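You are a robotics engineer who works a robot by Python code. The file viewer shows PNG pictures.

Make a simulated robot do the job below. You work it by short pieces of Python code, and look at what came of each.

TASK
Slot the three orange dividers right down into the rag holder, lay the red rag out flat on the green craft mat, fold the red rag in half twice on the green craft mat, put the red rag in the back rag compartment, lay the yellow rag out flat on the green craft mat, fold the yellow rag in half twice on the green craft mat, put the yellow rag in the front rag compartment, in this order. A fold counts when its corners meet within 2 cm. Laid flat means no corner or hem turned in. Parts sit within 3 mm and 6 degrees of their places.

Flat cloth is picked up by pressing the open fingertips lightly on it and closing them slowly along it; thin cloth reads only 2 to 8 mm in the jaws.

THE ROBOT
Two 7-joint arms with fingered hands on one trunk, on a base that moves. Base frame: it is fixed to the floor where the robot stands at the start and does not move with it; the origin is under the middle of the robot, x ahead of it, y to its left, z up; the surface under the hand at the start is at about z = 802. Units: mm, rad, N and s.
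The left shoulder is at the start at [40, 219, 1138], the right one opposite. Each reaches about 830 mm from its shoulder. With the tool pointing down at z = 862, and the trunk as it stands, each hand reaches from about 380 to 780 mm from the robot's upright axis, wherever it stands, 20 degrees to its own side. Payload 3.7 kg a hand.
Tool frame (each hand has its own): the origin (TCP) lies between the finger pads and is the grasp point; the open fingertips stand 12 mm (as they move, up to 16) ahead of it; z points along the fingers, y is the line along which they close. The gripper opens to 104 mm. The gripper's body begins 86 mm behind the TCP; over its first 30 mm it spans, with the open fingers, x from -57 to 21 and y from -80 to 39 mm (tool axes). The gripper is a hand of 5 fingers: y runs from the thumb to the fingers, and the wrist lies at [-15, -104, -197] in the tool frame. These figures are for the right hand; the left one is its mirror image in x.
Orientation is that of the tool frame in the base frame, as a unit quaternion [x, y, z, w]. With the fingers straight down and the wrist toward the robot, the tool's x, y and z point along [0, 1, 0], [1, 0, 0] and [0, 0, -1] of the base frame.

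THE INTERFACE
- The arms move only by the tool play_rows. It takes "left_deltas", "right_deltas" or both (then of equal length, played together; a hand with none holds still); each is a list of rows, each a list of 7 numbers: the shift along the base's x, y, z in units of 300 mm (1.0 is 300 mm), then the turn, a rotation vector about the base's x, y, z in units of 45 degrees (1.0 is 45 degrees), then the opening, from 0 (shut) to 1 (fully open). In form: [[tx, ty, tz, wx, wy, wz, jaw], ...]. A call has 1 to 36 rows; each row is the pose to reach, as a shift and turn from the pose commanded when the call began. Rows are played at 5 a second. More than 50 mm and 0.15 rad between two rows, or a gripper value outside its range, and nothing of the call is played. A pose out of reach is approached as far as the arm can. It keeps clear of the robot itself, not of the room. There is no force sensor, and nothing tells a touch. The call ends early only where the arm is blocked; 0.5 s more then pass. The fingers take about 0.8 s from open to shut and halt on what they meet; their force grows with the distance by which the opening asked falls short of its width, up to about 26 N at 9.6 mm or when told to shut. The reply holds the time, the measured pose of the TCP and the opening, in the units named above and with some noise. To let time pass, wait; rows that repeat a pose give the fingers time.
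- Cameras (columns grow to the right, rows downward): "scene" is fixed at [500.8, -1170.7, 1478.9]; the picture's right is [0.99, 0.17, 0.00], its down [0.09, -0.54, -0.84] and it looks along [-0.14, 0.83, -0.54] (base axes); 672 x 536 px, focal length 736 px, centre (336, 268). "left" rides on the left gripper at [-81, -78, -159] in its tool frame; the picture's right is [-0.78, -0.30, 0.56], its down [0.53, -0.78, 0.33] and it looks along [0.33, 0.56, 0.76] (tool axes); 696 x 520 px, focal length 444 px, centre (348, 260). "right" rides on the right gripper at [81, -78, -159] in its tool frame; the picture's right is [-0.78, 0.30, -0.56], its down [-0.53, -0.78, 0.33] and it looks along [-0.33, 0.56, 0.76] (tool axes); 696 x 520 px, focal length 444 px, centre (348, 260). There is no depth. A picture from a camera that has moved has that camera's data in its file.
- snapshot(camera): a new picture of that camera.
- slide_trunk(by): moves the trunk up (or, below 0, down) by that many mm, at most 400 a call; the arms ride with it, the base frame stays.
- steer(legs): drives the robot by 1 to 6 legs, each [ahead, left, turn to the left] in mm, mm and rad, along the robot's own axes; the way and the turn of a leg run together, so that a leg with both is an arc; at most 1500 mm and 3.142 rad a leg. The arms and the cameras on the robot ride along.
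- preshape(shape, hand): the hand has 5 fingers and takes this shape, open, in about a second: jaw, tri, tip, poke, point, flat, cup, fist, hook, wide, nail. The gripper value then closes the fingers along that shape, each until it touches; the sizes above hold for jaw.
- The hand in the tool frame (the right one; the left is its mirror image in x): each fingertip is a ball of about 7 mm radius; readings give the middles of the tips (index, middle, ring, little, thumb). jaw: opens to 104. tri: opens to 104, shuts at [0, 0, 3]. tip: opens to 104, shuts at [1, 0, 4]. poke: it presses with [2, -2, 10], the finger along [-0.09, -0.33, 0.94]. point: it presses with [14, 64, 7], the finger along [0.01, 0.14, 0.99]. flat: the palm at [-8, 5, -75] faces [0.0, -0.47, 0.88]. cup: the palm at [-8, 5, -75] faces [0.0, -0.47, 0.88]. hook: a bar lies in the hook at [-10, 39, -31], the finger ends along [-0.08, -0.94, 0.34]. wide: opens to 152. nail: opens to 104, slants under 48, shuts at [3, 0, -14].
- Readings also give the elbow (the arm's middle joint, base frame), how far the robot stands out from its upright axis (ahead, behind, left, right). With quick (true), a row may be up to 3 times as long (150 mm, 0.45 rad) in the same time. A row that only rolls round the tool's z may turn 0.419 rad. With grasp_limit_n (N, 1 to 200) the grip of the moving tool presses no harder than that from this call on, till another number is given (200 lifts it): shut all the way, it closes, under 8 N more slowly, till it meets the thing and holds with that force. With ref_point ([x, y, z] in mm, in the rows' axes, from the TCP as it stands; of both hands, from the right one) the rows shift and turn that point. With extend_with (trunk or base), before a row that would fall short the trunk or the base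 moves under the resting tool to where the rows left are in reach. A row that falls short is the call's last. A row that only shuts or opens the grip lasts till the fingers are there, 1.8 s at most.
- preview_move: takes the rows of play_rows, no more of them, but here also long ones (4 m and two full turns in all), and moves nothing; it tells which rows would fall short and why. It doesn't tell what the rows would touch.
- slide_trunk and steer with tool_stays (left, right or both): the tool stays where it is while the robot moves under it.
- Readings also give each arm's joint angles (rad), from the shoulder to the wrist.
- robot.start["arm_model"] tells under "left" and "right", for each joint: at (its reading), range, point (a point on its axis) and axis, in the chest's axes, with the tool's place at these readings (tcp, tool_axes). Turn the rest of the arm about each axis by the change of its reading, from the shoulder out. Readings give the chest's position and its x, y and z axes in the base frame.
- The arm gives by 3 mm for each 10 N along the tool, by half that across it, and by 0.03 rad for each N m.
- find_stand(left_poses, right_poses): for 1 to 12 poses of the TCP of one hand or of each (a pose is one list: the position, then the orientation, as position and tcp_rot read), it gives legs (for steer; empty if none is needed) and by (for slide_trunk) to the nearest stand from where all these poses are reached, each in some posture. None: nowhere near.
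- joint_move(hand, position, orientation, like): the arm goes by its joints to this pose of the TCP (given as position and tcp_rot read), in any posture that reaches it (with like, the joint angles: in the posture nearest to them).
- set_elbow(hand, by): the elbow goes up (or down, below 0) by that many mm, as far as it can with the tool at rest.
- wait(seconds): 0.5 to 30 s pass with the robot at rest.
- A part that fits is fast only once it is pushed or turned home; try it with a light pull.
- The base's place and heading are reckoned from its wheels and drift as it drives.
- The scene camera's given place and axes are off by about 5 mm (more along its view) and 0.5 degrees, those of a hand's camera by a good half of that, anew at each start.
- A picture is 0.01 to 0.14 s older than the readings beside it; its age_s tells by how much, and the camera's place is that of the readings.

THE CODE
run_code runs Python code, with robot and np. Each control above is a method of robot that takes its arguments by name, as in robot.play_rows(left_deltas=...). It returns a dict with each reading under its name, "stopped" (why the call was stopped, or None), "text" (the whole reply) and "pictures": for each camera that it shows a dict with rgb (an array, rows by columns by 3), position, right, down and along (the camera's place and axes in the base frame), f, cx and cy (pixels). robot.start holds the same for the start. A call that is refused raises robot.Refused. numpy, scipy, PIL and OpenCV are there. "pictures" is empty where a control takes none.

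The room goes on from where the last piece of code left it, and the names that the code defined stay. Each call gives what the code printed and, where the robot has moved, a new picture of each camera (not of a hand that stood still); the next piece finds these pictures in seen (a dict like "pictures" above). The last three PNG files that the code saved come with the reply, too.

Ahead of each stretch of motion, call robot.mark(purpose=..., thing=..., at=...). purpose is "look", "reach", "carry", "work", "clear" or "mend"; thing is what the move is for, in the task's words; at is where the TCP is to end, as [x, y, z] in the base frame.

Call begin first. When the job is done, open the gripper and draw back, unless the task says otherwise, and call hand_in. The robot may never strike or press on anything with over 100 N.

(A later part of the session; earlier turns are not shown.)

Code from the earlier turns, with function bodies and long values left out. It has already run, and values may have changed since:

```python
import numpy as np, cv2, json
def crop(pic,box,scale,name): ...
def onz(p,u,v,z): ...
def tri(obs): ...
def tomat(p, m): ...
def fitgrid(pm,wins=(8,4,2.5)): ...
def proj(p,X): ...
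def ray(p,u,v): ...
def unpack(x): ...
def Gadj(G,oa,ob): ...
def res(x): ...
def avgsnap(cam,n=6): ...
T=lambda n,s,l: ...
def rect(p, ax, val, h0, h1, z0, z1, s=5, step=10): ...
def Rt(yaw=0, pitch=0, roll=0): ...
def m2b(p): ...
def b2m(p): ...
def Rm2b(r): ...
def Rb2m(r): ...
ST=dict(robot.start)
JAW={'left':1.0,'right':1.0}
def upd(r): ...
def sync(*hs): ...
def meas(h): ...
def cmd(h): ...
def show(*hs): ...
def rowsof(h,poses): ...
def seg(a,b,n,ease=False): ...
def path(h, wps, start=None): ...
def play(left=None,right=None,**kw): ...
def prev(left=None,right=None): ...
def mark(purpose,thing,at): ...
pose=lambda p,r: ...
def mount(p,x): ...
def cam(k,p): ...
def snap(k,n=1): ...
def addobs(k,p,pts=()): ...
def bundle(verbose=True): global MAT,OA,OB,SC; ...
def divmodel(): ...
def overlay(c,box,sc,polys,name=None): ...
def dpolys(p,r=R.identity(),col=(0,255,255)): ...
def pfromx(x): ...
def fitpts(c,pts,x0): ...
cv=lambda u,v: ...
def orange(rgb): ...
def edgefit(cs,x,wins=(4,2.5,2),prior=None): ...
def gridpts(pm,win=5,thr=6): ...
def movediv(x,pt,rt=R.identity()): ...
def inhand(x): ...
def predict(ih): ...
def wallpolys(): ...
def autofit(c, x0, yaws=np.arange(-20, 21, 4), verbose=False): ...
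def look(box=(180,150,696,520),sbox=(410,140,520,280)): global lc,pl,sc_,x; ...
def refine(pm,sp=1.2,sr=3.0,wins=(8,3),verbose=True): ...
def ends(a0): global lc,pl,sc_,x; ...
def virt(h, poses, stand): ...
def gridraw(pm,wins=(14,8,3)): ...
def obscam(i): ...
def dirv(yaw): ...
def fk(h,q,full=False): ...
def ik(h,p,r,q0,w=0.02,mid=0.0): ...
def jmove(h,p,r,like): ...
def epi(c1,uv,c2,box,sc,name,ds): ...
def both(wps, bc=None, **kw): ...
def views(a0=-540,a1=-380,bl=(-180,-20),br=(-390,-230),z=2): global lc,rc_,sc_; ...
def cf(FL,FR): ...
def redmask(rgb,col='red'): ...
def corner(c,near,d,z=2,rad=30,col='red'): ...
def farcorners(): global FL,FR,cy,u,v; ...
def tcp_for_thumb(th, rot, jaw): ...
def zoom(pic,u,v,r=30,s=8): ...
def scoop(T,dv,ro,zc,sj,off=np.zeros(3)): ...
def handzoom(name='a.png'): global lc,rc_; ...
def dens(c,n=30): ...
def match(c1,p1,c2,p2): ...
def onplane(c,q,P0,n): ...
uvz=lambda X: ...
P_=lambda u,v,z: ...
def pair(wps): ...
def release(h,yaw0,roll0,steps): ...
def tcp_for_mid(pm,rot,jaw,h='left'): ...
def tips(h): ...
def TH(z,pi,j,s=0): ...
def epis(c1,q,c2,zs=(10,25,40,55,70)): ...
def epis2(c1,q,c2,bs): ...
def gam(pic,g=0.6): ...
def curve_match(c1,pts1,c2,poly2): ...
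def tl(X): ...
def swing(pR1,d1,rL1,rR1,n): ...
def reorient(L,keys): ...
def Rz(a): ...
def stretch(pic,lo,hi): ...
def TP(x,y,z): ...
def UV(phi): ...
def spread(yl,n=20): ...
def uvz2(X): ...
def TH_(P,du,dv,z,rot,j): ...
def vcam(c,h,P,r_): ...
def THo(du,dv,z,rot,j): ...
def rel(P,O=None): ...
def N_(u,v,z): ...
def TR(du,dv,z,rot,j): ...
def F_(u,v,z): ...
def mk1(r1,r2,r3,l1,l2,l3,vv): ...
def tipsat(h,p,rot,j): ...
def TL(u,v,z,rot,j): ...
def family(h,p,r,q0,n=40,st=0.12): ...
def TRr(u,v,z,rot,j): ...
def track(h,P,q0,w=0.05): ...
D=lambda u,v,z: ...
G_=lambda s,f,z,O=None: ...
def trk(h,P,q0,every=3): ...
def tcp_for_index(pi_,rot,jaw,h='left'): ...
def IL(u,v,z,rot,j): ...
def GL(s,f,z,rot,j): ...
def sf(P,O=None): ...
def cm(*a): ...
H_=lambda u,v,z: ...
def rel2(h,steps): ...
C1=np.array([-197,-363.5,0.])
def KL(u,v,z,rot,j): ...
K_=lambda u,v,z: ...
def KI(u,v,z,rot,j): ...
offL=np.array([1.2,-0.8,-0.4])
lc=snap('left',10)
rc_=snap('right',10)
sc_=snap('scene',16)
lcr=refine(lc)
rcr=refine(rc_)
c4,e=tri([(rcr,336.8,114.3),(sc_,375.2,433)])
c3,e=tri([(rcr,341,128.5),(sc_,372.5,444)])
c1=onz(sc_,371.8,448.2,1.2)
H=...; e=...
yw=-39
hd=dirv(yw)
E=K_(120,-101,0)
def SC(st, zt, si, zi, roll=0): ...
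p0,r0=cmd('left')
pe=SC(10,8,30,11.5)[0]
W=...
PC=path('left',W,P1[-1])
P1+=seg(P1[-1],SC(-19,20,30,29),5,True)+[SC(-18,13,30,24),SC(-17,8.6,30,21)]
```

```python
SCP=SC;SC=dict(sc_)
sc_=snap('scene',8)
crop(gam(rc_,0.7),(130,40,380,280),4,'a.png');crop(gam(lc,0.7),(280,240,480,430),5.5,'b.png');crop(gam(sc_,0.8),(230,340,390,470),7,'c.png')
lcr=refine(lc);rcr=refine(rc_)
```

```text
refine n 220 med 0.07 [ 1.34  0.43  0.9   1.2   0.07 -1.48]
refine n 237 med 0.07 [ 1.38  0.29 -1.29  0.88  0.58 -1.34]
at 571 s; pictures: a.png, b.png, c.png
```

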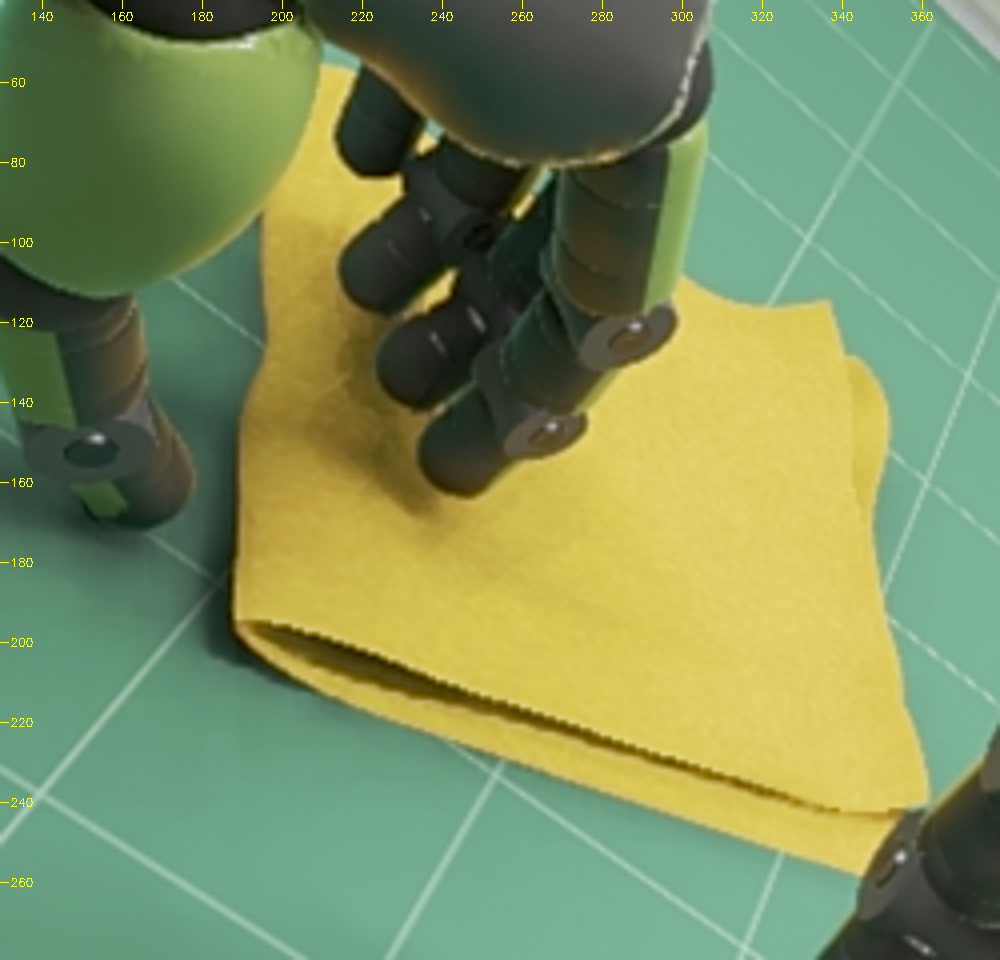

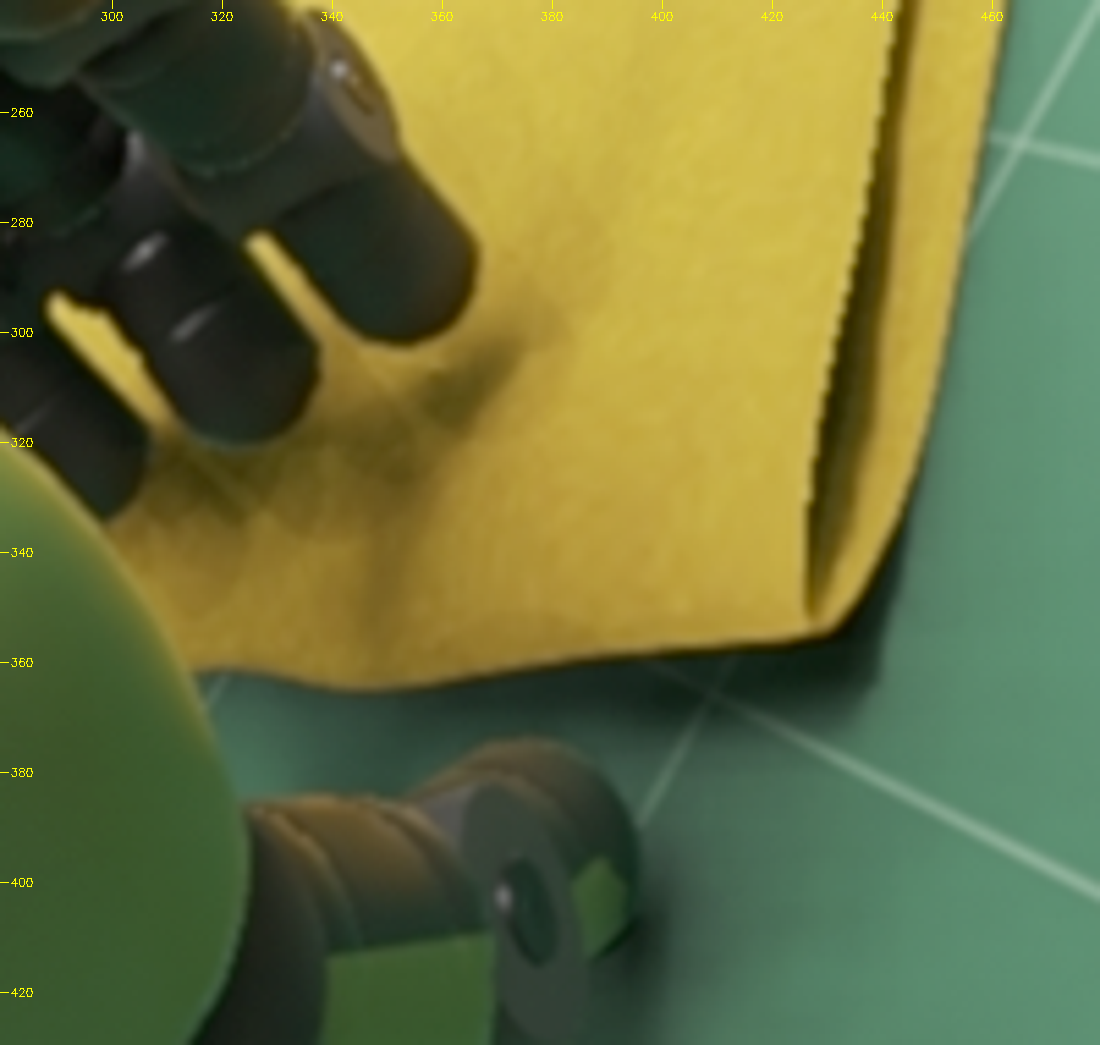

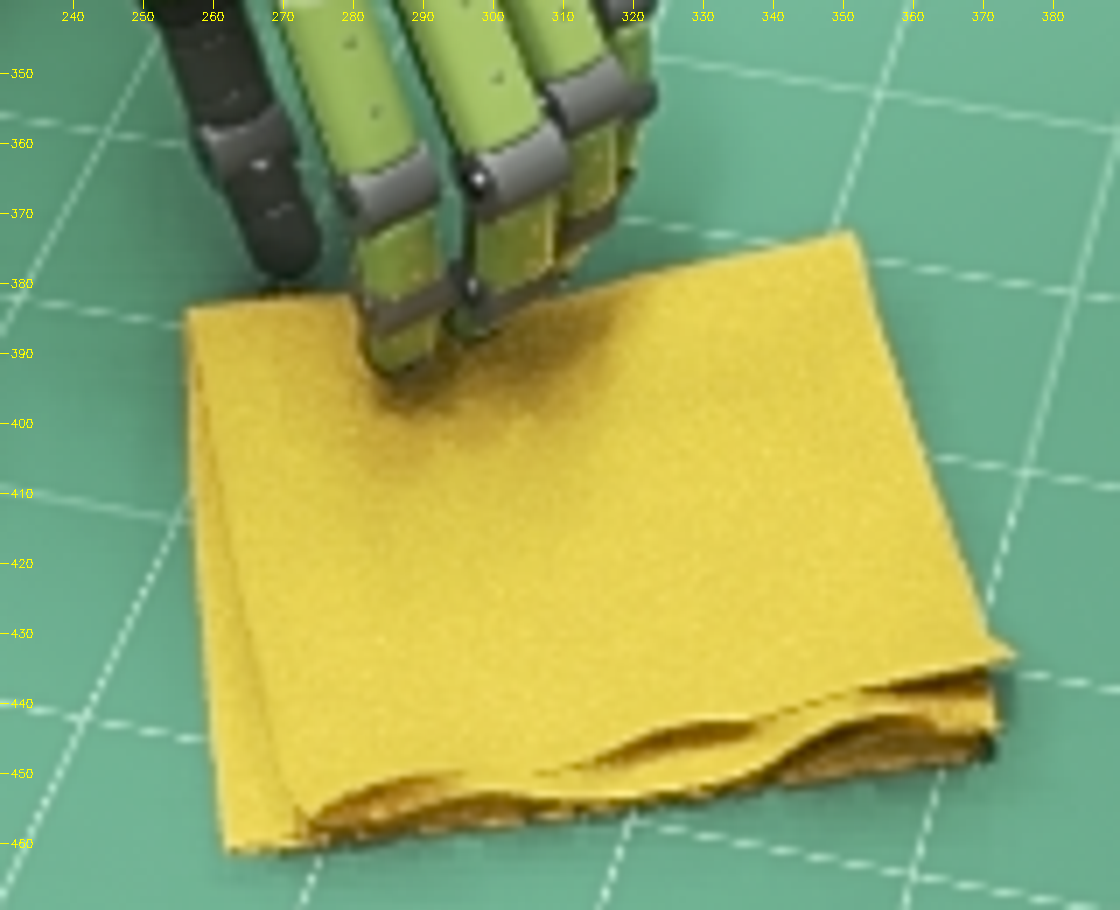

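```python
Lp=[(428,354.5),(410,356.5),(395,358),(380,360),(365,363),(347,365),(335,363.5),(322,361)]
H,e=cm(lcr,Lp,rcr,[(188,195),(188.5,180),(189.3,165),(189.5,148),(191.5,138),(195,130),(196,120),(195,108),(194.5,95)]);print(rel(H,C1),e)
H,e=cm(lcr,Lp[:4],sc_,[(256.7,384),(265,382.7),(272,382),(279,381.7),(290,382)]);print(rel(H,C1),e)
c4,e=tri([(rcr,336.8,114.3),(sc_,374.7,433)]);print('c4',rel(c4,C1),e)
print('far fold',rel(tri([(rcr,210,55.5),(sc_,351,372.7)])[0],C1))
print(proj(rcr,tips('left')).round(1),proj(lcr,tips('left')).round(1))
print(rel(tri([(rcr,166.5,160.5),(lcr,379,390.5)])[0],C1),rel(tri([(rcr,245.5,152.5),(lcr,351.5,287.5)])[0],C1))
```

```text
[[ 120.3 -129.3   10.6]
 [ 120.4 -120.8   10. ]
 [ 120.6 -113.2    9.6]
 [ 120.4 -104.1    7.7]
 [ 119.8  -93.     4. ]
 [ 119.2  -80.2    1.6]
 [ 118.8  -73.2    2.5]
 [ 117.9  -65.9    4.2]] ['0.0', '0.0', '0.0', '0.0', '0.0', '0.0', '0.0', '0.0']
[[ 119.7 -127.7    9.1]
 [ 120.2 -120.2    9.3]
 [ 120.5 -113.     9.2]
 [ 120.7 -105.     8.6]] ['1.2', '0.0', '0.0', '0.0']
c4 [ 1.   7.3 13.8] [0.3, 0.3]
far fold [115.3   0.6  13.6]
[[242.7 156.8]
 [231.8 135.2]
 [221.7 111.9]
 [220.6  79. ]
 [161.4 162.4]] [[357.3 290.3]
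 [328.8 308.9]
 [299.2 325.3]
 [256.6 328.5]
 [382.3 397.2]]
[ 134.1 -108.3    9.5] [ 90.2 -90.   21.4]
at 571 s; pictures: none, as the robot has not moved
```

```python
yw=-29;hd=dirv(yw);E=K_(120.4,-114,0)
P2=[SCP(-17,9,30,21),SCP(-13,8,30,18),SCP(-10,8,30,14.5),SCP(-9,8,30,12)]
P2=seg((*cmd('left'),JAW['left']),P2[0],2)+P2[1:]
t=prev(left=P2);print(t[:60]);trk('left',P2,ST['left_joint angles'],4)
if t.startswith('every'):
    mark('reach','yellow rag',SCP(8,8,30,12)[0]);play(left=P2,grasp_limit_n=9);show('left');print(rel(tips('left'),C1),b2m(ST['left_elbow']))
    lc=snap('left',6);rc_=snap('right',6);sc_=snap('scene',8)
    crop(gam(rc_,0.7),(130,60,330,250),5,'a.png');crop(gam(lc,0.7),(280,240,480,430),5.5,'b.png');crop(gam(sc_,0.8),(230,340,390,470),7,'c.png')
```

```text
every row is in reach
left fingertips at the last pose, as n
   0 [ 0.95  0.45 -1.39  1.87  0.29 -1.01  0.97] 0.0 [-534.   81.  171.]
   4 [ 0.99  0.36 -1.37  1.81  0.42 -1.18  0.96] 0.0 [-520.   54.  176.]
left at [-341.53 -305.32   11.29] err [-1.88  0.49 -1.45] rot err deg [ 0.29 -0.15 -0.02] gap 22.1 q [0.977, 0.37, -1.363, 1.826, 0.41, -1.189, 0.958] t 572.5
[[  96.2 -103.9    9.8]
 [ 104.3  -88.2   10.6]
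 [ 116.5  -77.4   11.7]
 [ 124.8  -65.6   25.8]
 [ 119.8 -113.4   10. ]] [-521.2    53.81  174.19]
at 573 s; pictures: scene, left, a.png, b.png, c.png
```

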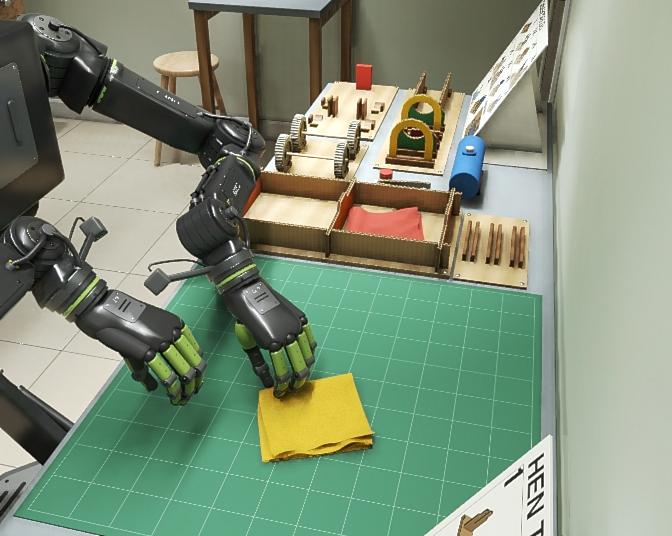

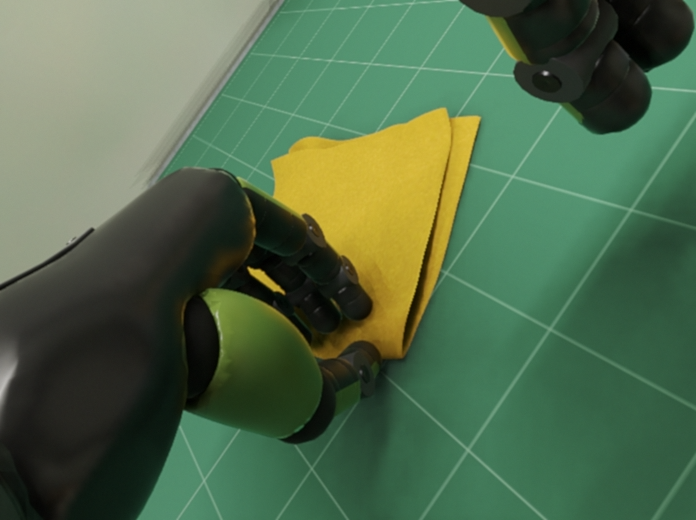

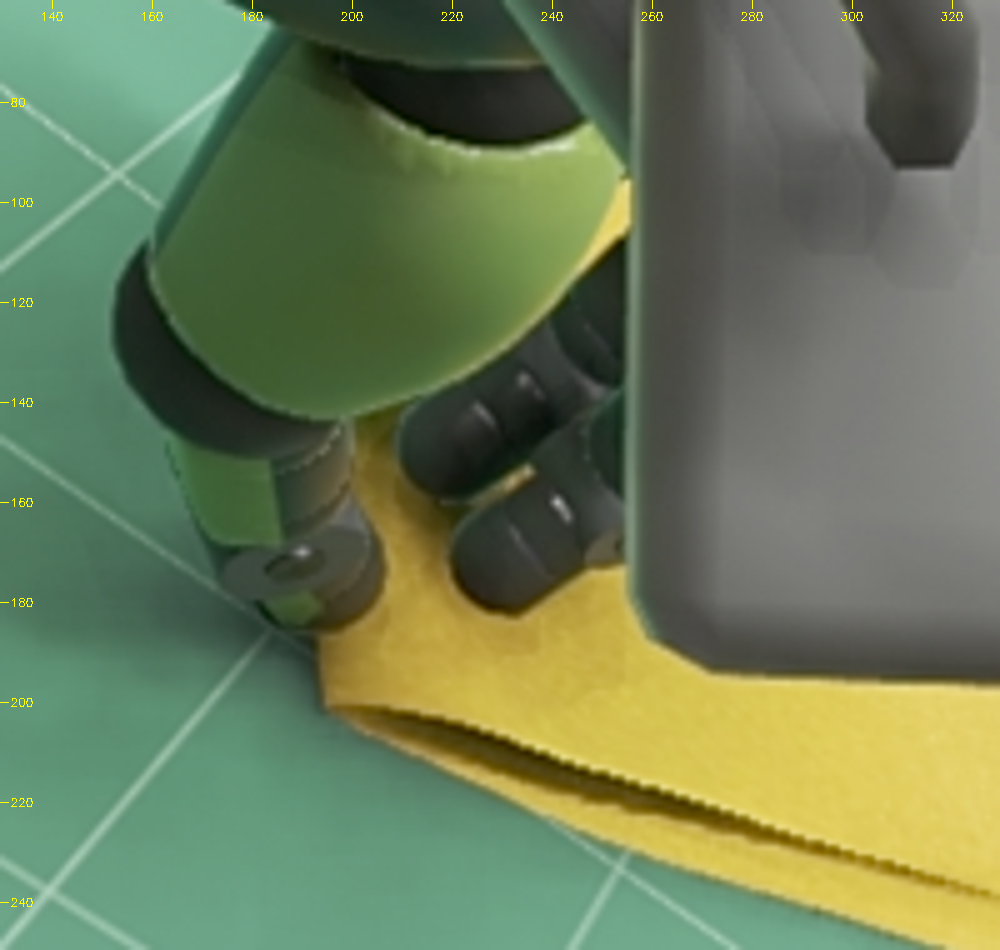

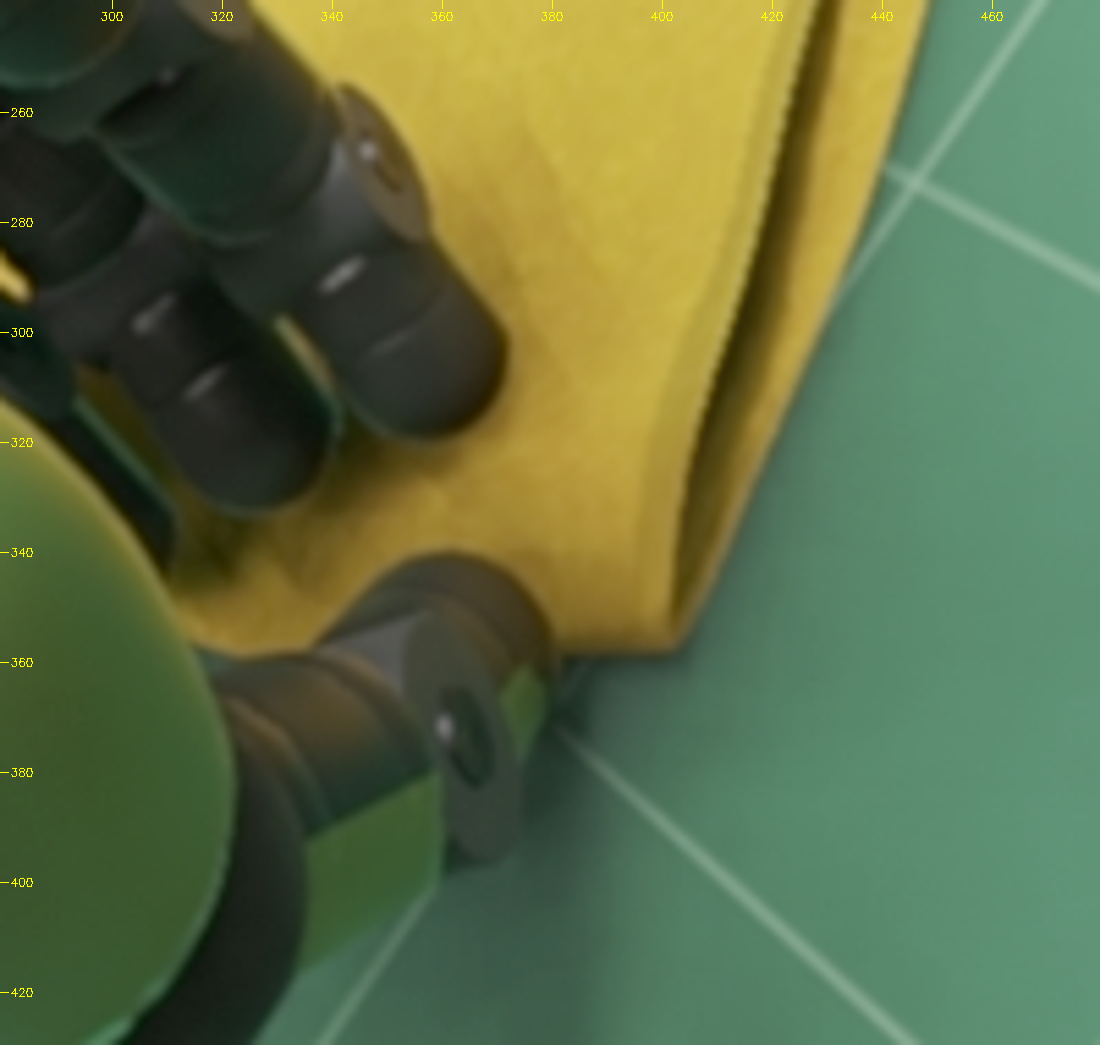

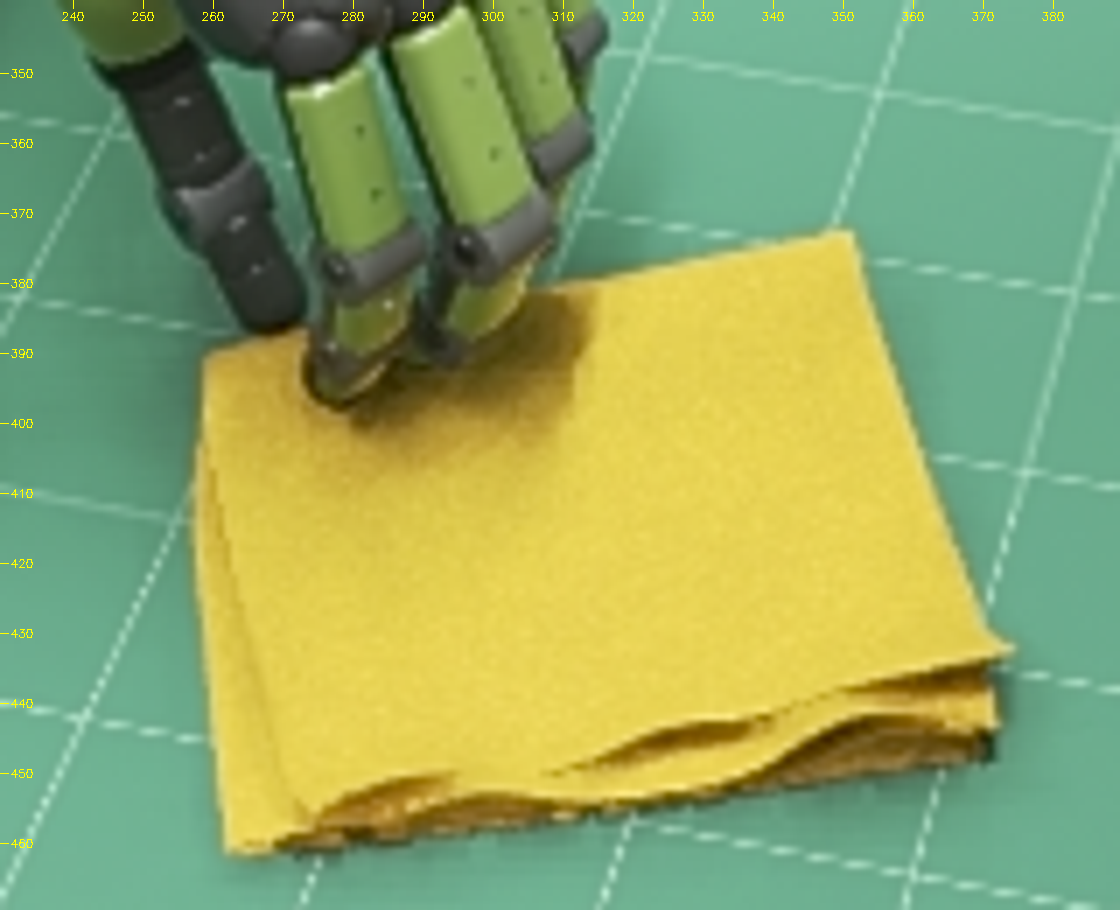

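```python
print(ST['left_fingertips'],JAW,[round(x[2],3) for x in P2])
r=robot.snapshot(camera='left');print(r['text'][:1500])
lc=snap('left',6);rc_=snap('right',6);sc_=snap('scene',8)
crop(gam(rc_,0.7),(130,110,290,250),6,'a.png');crop(gam(lc,0.7),(280,240,480,430),5.5,'b.png');crop(gam(sc_,0.8),(240,350,330,430),11,'c.png')
lcr=refine(lc);rcr=refine(rc_)
print(rel(tri([(rcr,195,200.5),(lcr,403,357),(sc_,259,390.3)])[0],C1))
```

```text
[[-5.9, 15.0, 3.5], [11.5, 18.0, 3.2], [27.4, 14.9, 1.7], [42.0, 17.2, -12.1], [0.7, -9.4, 0.1]] {'left': np.float64(0.23273645738293575), 'right': 0.35} [np.float64(0.323), np.float64(0.322), np.float64(0.28), np.float64(0.245), np.float64(0.233)]
taken
refine n 176 med 0.06 [ 1.    0.47  0.06  1.19  0.31 -0.21]
refine n 195 med 0.06 [ 1.21  0.2  -1.06  1.01  0.69 -1.01]
[ 113.4 -125.4    3. ]
at 573 s; pictures: a.png, b.png, c.png
```

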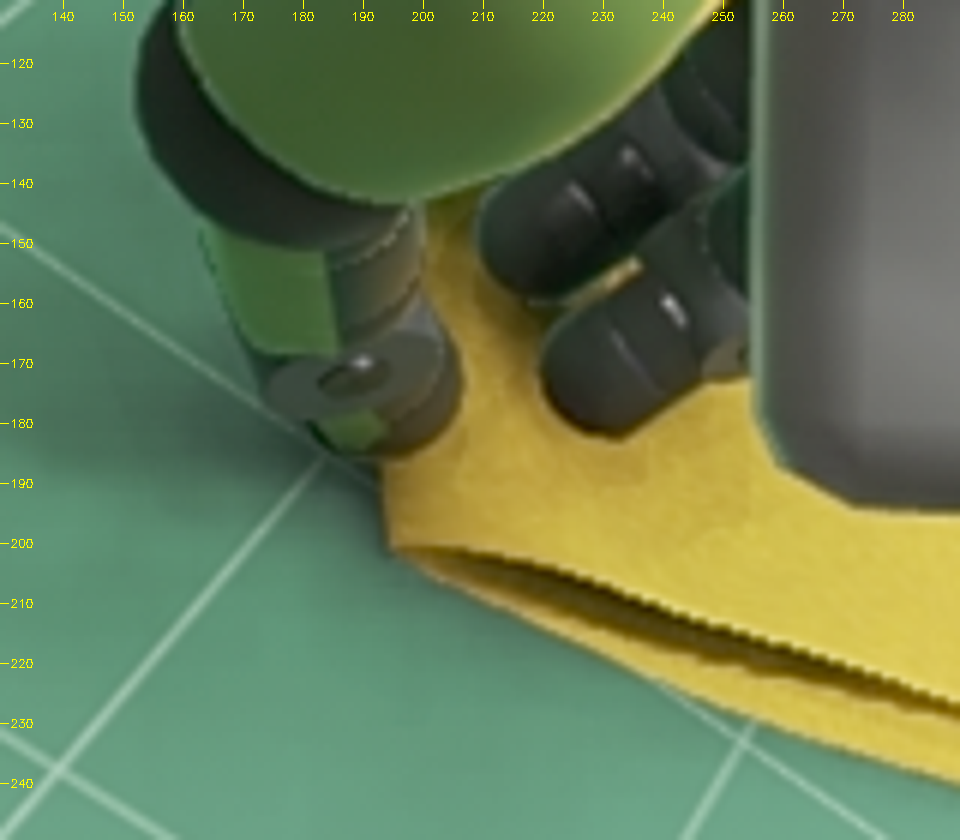

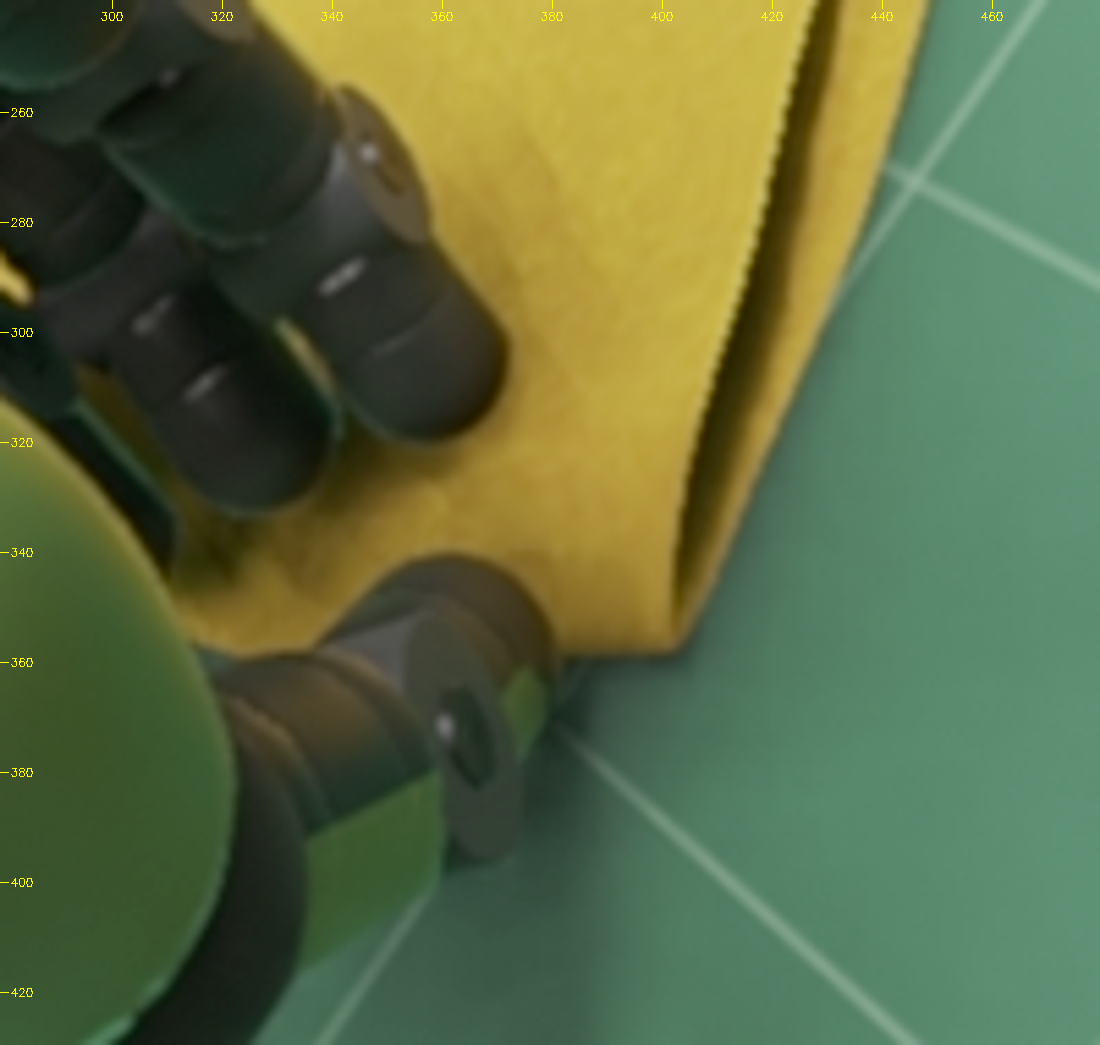

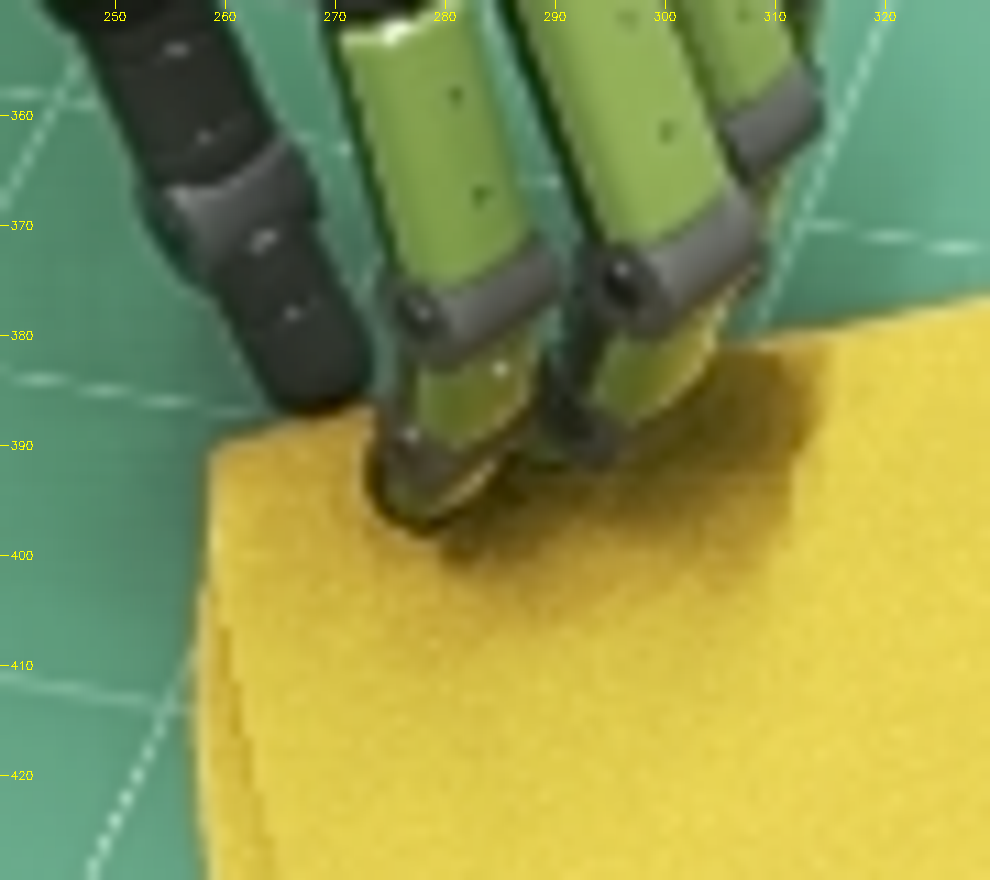

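```python
yw=-28;hd=dirv(yw);E=K_(110,-119,0)
p0,r0=cmd('left')
P3=[(p0+[0,0,6],r0,JAW['left']),(p0+[0,0,14]+4*hd,Rt(yw,6,0),0.27)]+[SCP(-3,25,48,27.5),SCP(0,22,55,24),SCP(0,16,55,17.5),SCP(0,13,55,14.4),SCP(0,11.8,55,13.2)]
jj=P3[3][2];P3=P3[:3]+[(p,r_,jj) for p,r_,j in P3[3:]]
PR=seg((*cmd('right'),JAW['right']),(np.array([-420,-485,85.]),Rt(22,8,0),0.35),len(P3),True)
t=prev(left=P3,right=PR);print(t[:60],jj)
if t.startswith('every'):
    mark('reach','yellow rag',P3[-1][0]);play(left=P3,right=PR,grasp_limit_n=9);show();print(rel(tips('left'),C1),ST['left_fingertips'])
    lc=snap('left',6);rc_=snap('right',6);sc_=snap('scene',8)
    u,v=proj(rc_,K_(85,-100,5));crop(gam(rc_,0.7),(int(u)-90,int(v)-80,int(u)+110,int(v)+90),5,'a.png');crop(gam(lc,0.7),(280,220,500,440),5,'b.png');crop(gam(sc_,0.8),(230,340,390,470),7,'c.png')
```

```text
every row is in reach
left fingertips at the last pose, as n 0.3849649194545005
left at [-326.38 -324.45   15.59] err [-1.72  0.84  0.37] rot err deg [ 0.16 -0.11  0.03] gap 39.0 q [1.04, 0.269, -1.356, 1.686, 0.529, -1.232, 0.916] t 575.2
right at [-421.34 -485.79   86.79] err [-1.34 -0.79  1.79] rot err deg [-0.45  0.43 -0.01] gap 37.0 q [1.407, 1.36, -1.695, 2.388, 0.724, -0.845, 0.937] t 575.2
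[[  63.1  -90.1   13.1]
 [  73.4  -77.    13.2]
 [  83.7  -64.    15.7]
 [  91.4  -52.4   29.2]
 [ 109.6 -118.9   11.4]] [[-5.9, 27.2, 3.8], [10.7, 27.2, 3.7], [27.3, 27.2, 1.3], [41.3, 28.9, -12.1], [0.1, -27.2, 2.9]]
at 575 s; pictures: scene, right, left, a.png, b.png, c.png
```

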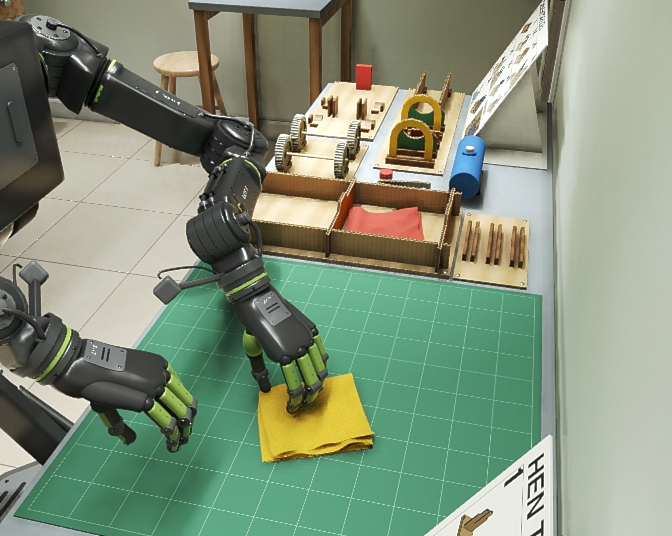

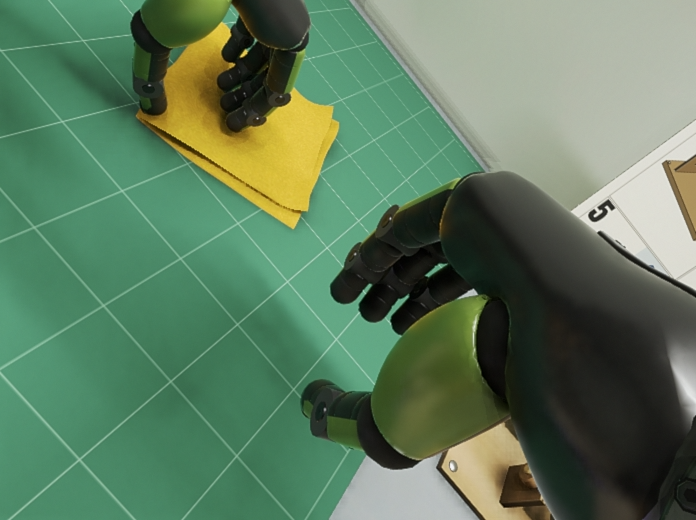

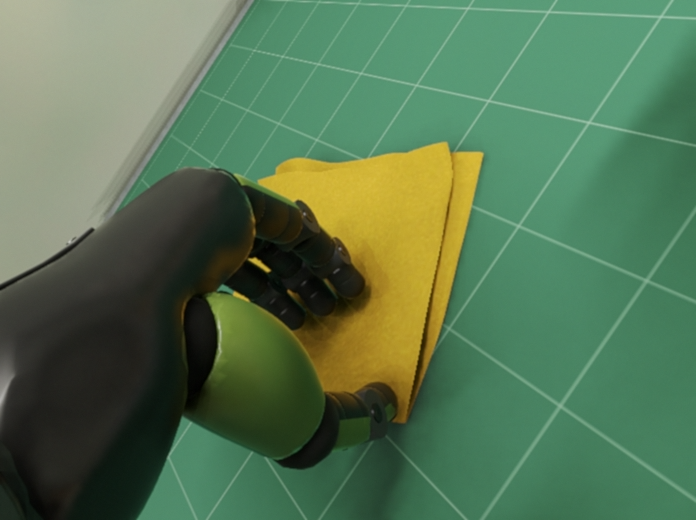

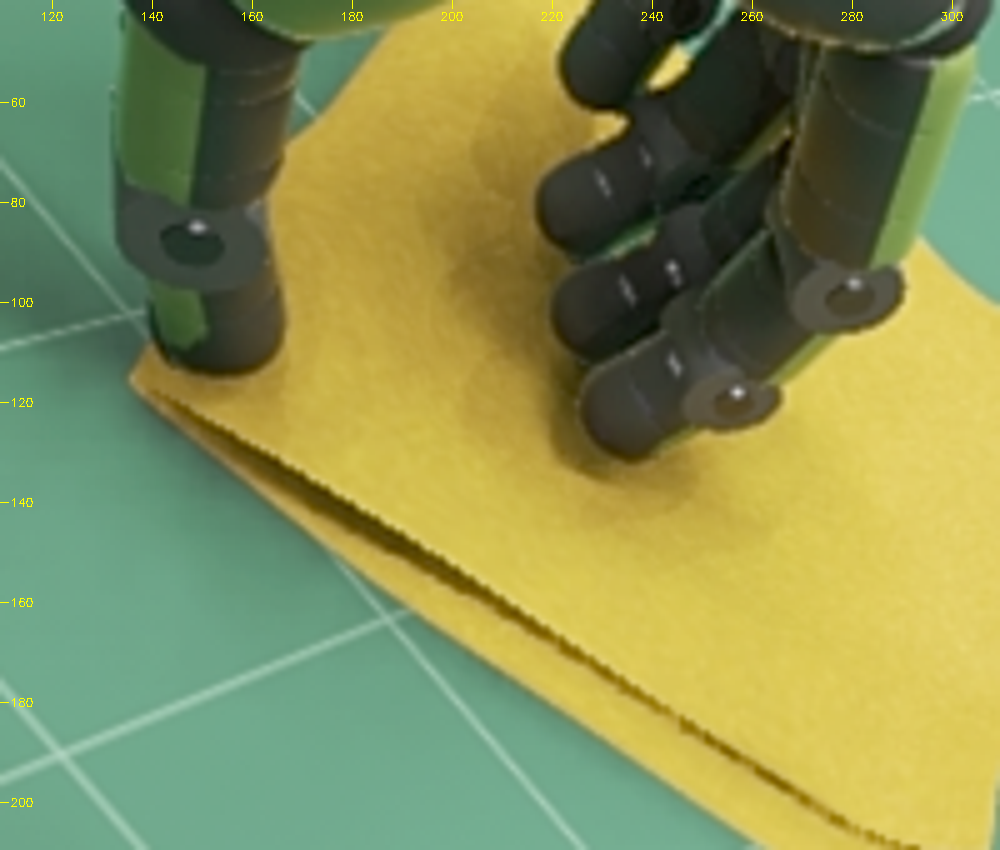

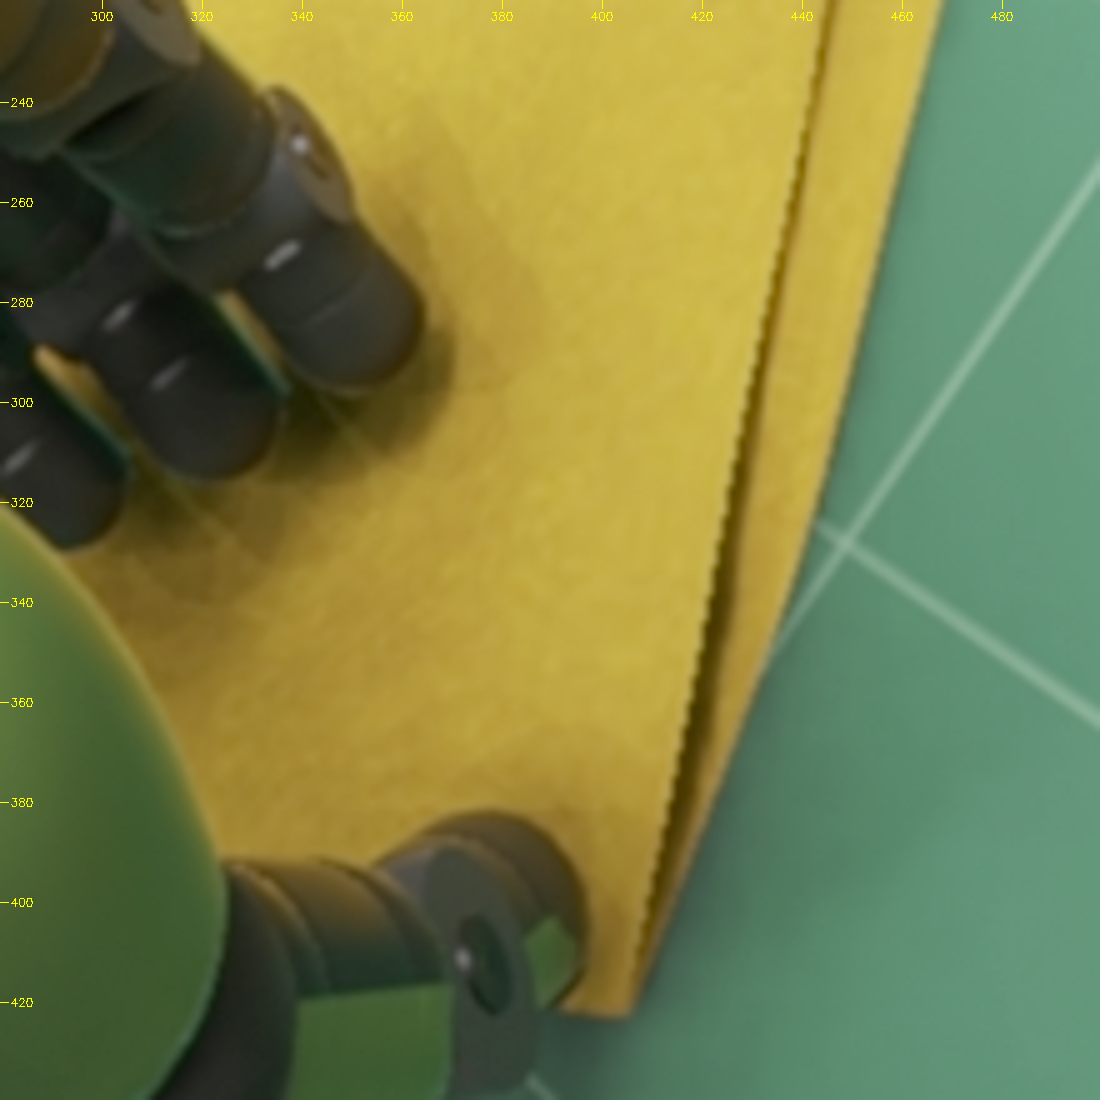

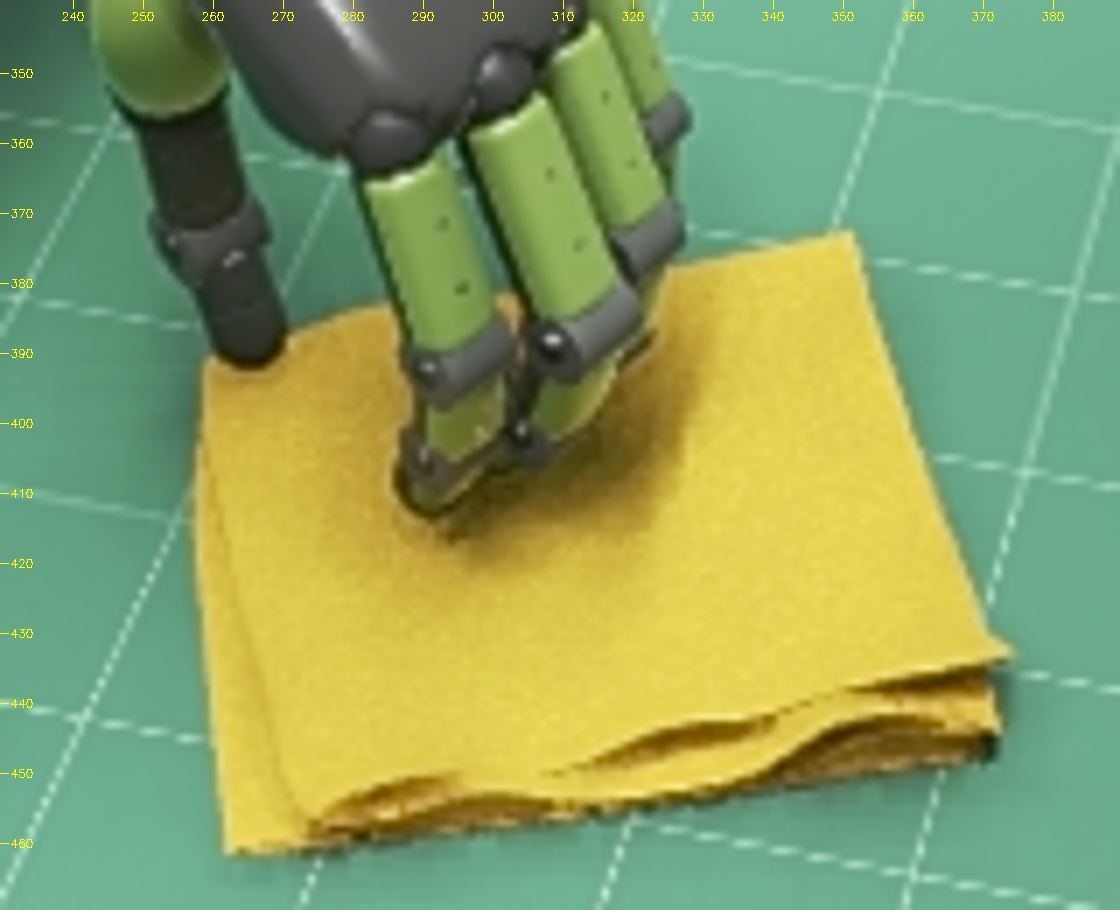

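```python
P4=[SCP(0,10.6,55,10.9)];P4[0]=(P4[0][0],P4[0][1],JAW['left'])
P4+=[SCP(s,10.2,55,10.5) for s in (4,8,12,16,20)]
mark('reach','yellow rag',SCP(38,10,55,10.5)[0]);play(left=P4,grasp_limit_n=9);show('left');print(rel(tips('left'),C1),ST['left_fingertips'])
lc=snap('left',6);rc_=snap('right',6);sc_=snap('scene',8)
u,v=proj(rc_,K_(85,-100,5));crop(gam(rc_,0.7),(int(u)-90,int(v)-80,int(u)+110,int(v)+90),5,'a.png');crop(gam(lc,0.7),(280,220,500,440),5,'b.png');crop(gam(sc_,0.8),(230,340,390,470),7,'c.png')
```

```text
left at [-316.72 -327.65   13.99] err [-0.91  2.34  0.92] rot err deg [0.18 0.3  0.13] gap 20.2 q [1.049, 0.248, -1.347, 1.632, 0.553, -1.213, 0.89] t 576.9
[[  68.   -91.2   13.1]
 [  77.2  -77.    11.6]
 [  87.5  -64.5   13.1]
 [  95.7  -51.5   26.5]
 [  86.4 -100.    13.6]] [[-5.5, 12.7, 1.4], [11.4, 14.3, 2.9], [27.6, 13.9, 1.4], [42.8, 15.9, -11.9], [-1.0, -7.1, 0.1]]
at 577 s; pictures: scene, left, a.png, b.png, c.png
```

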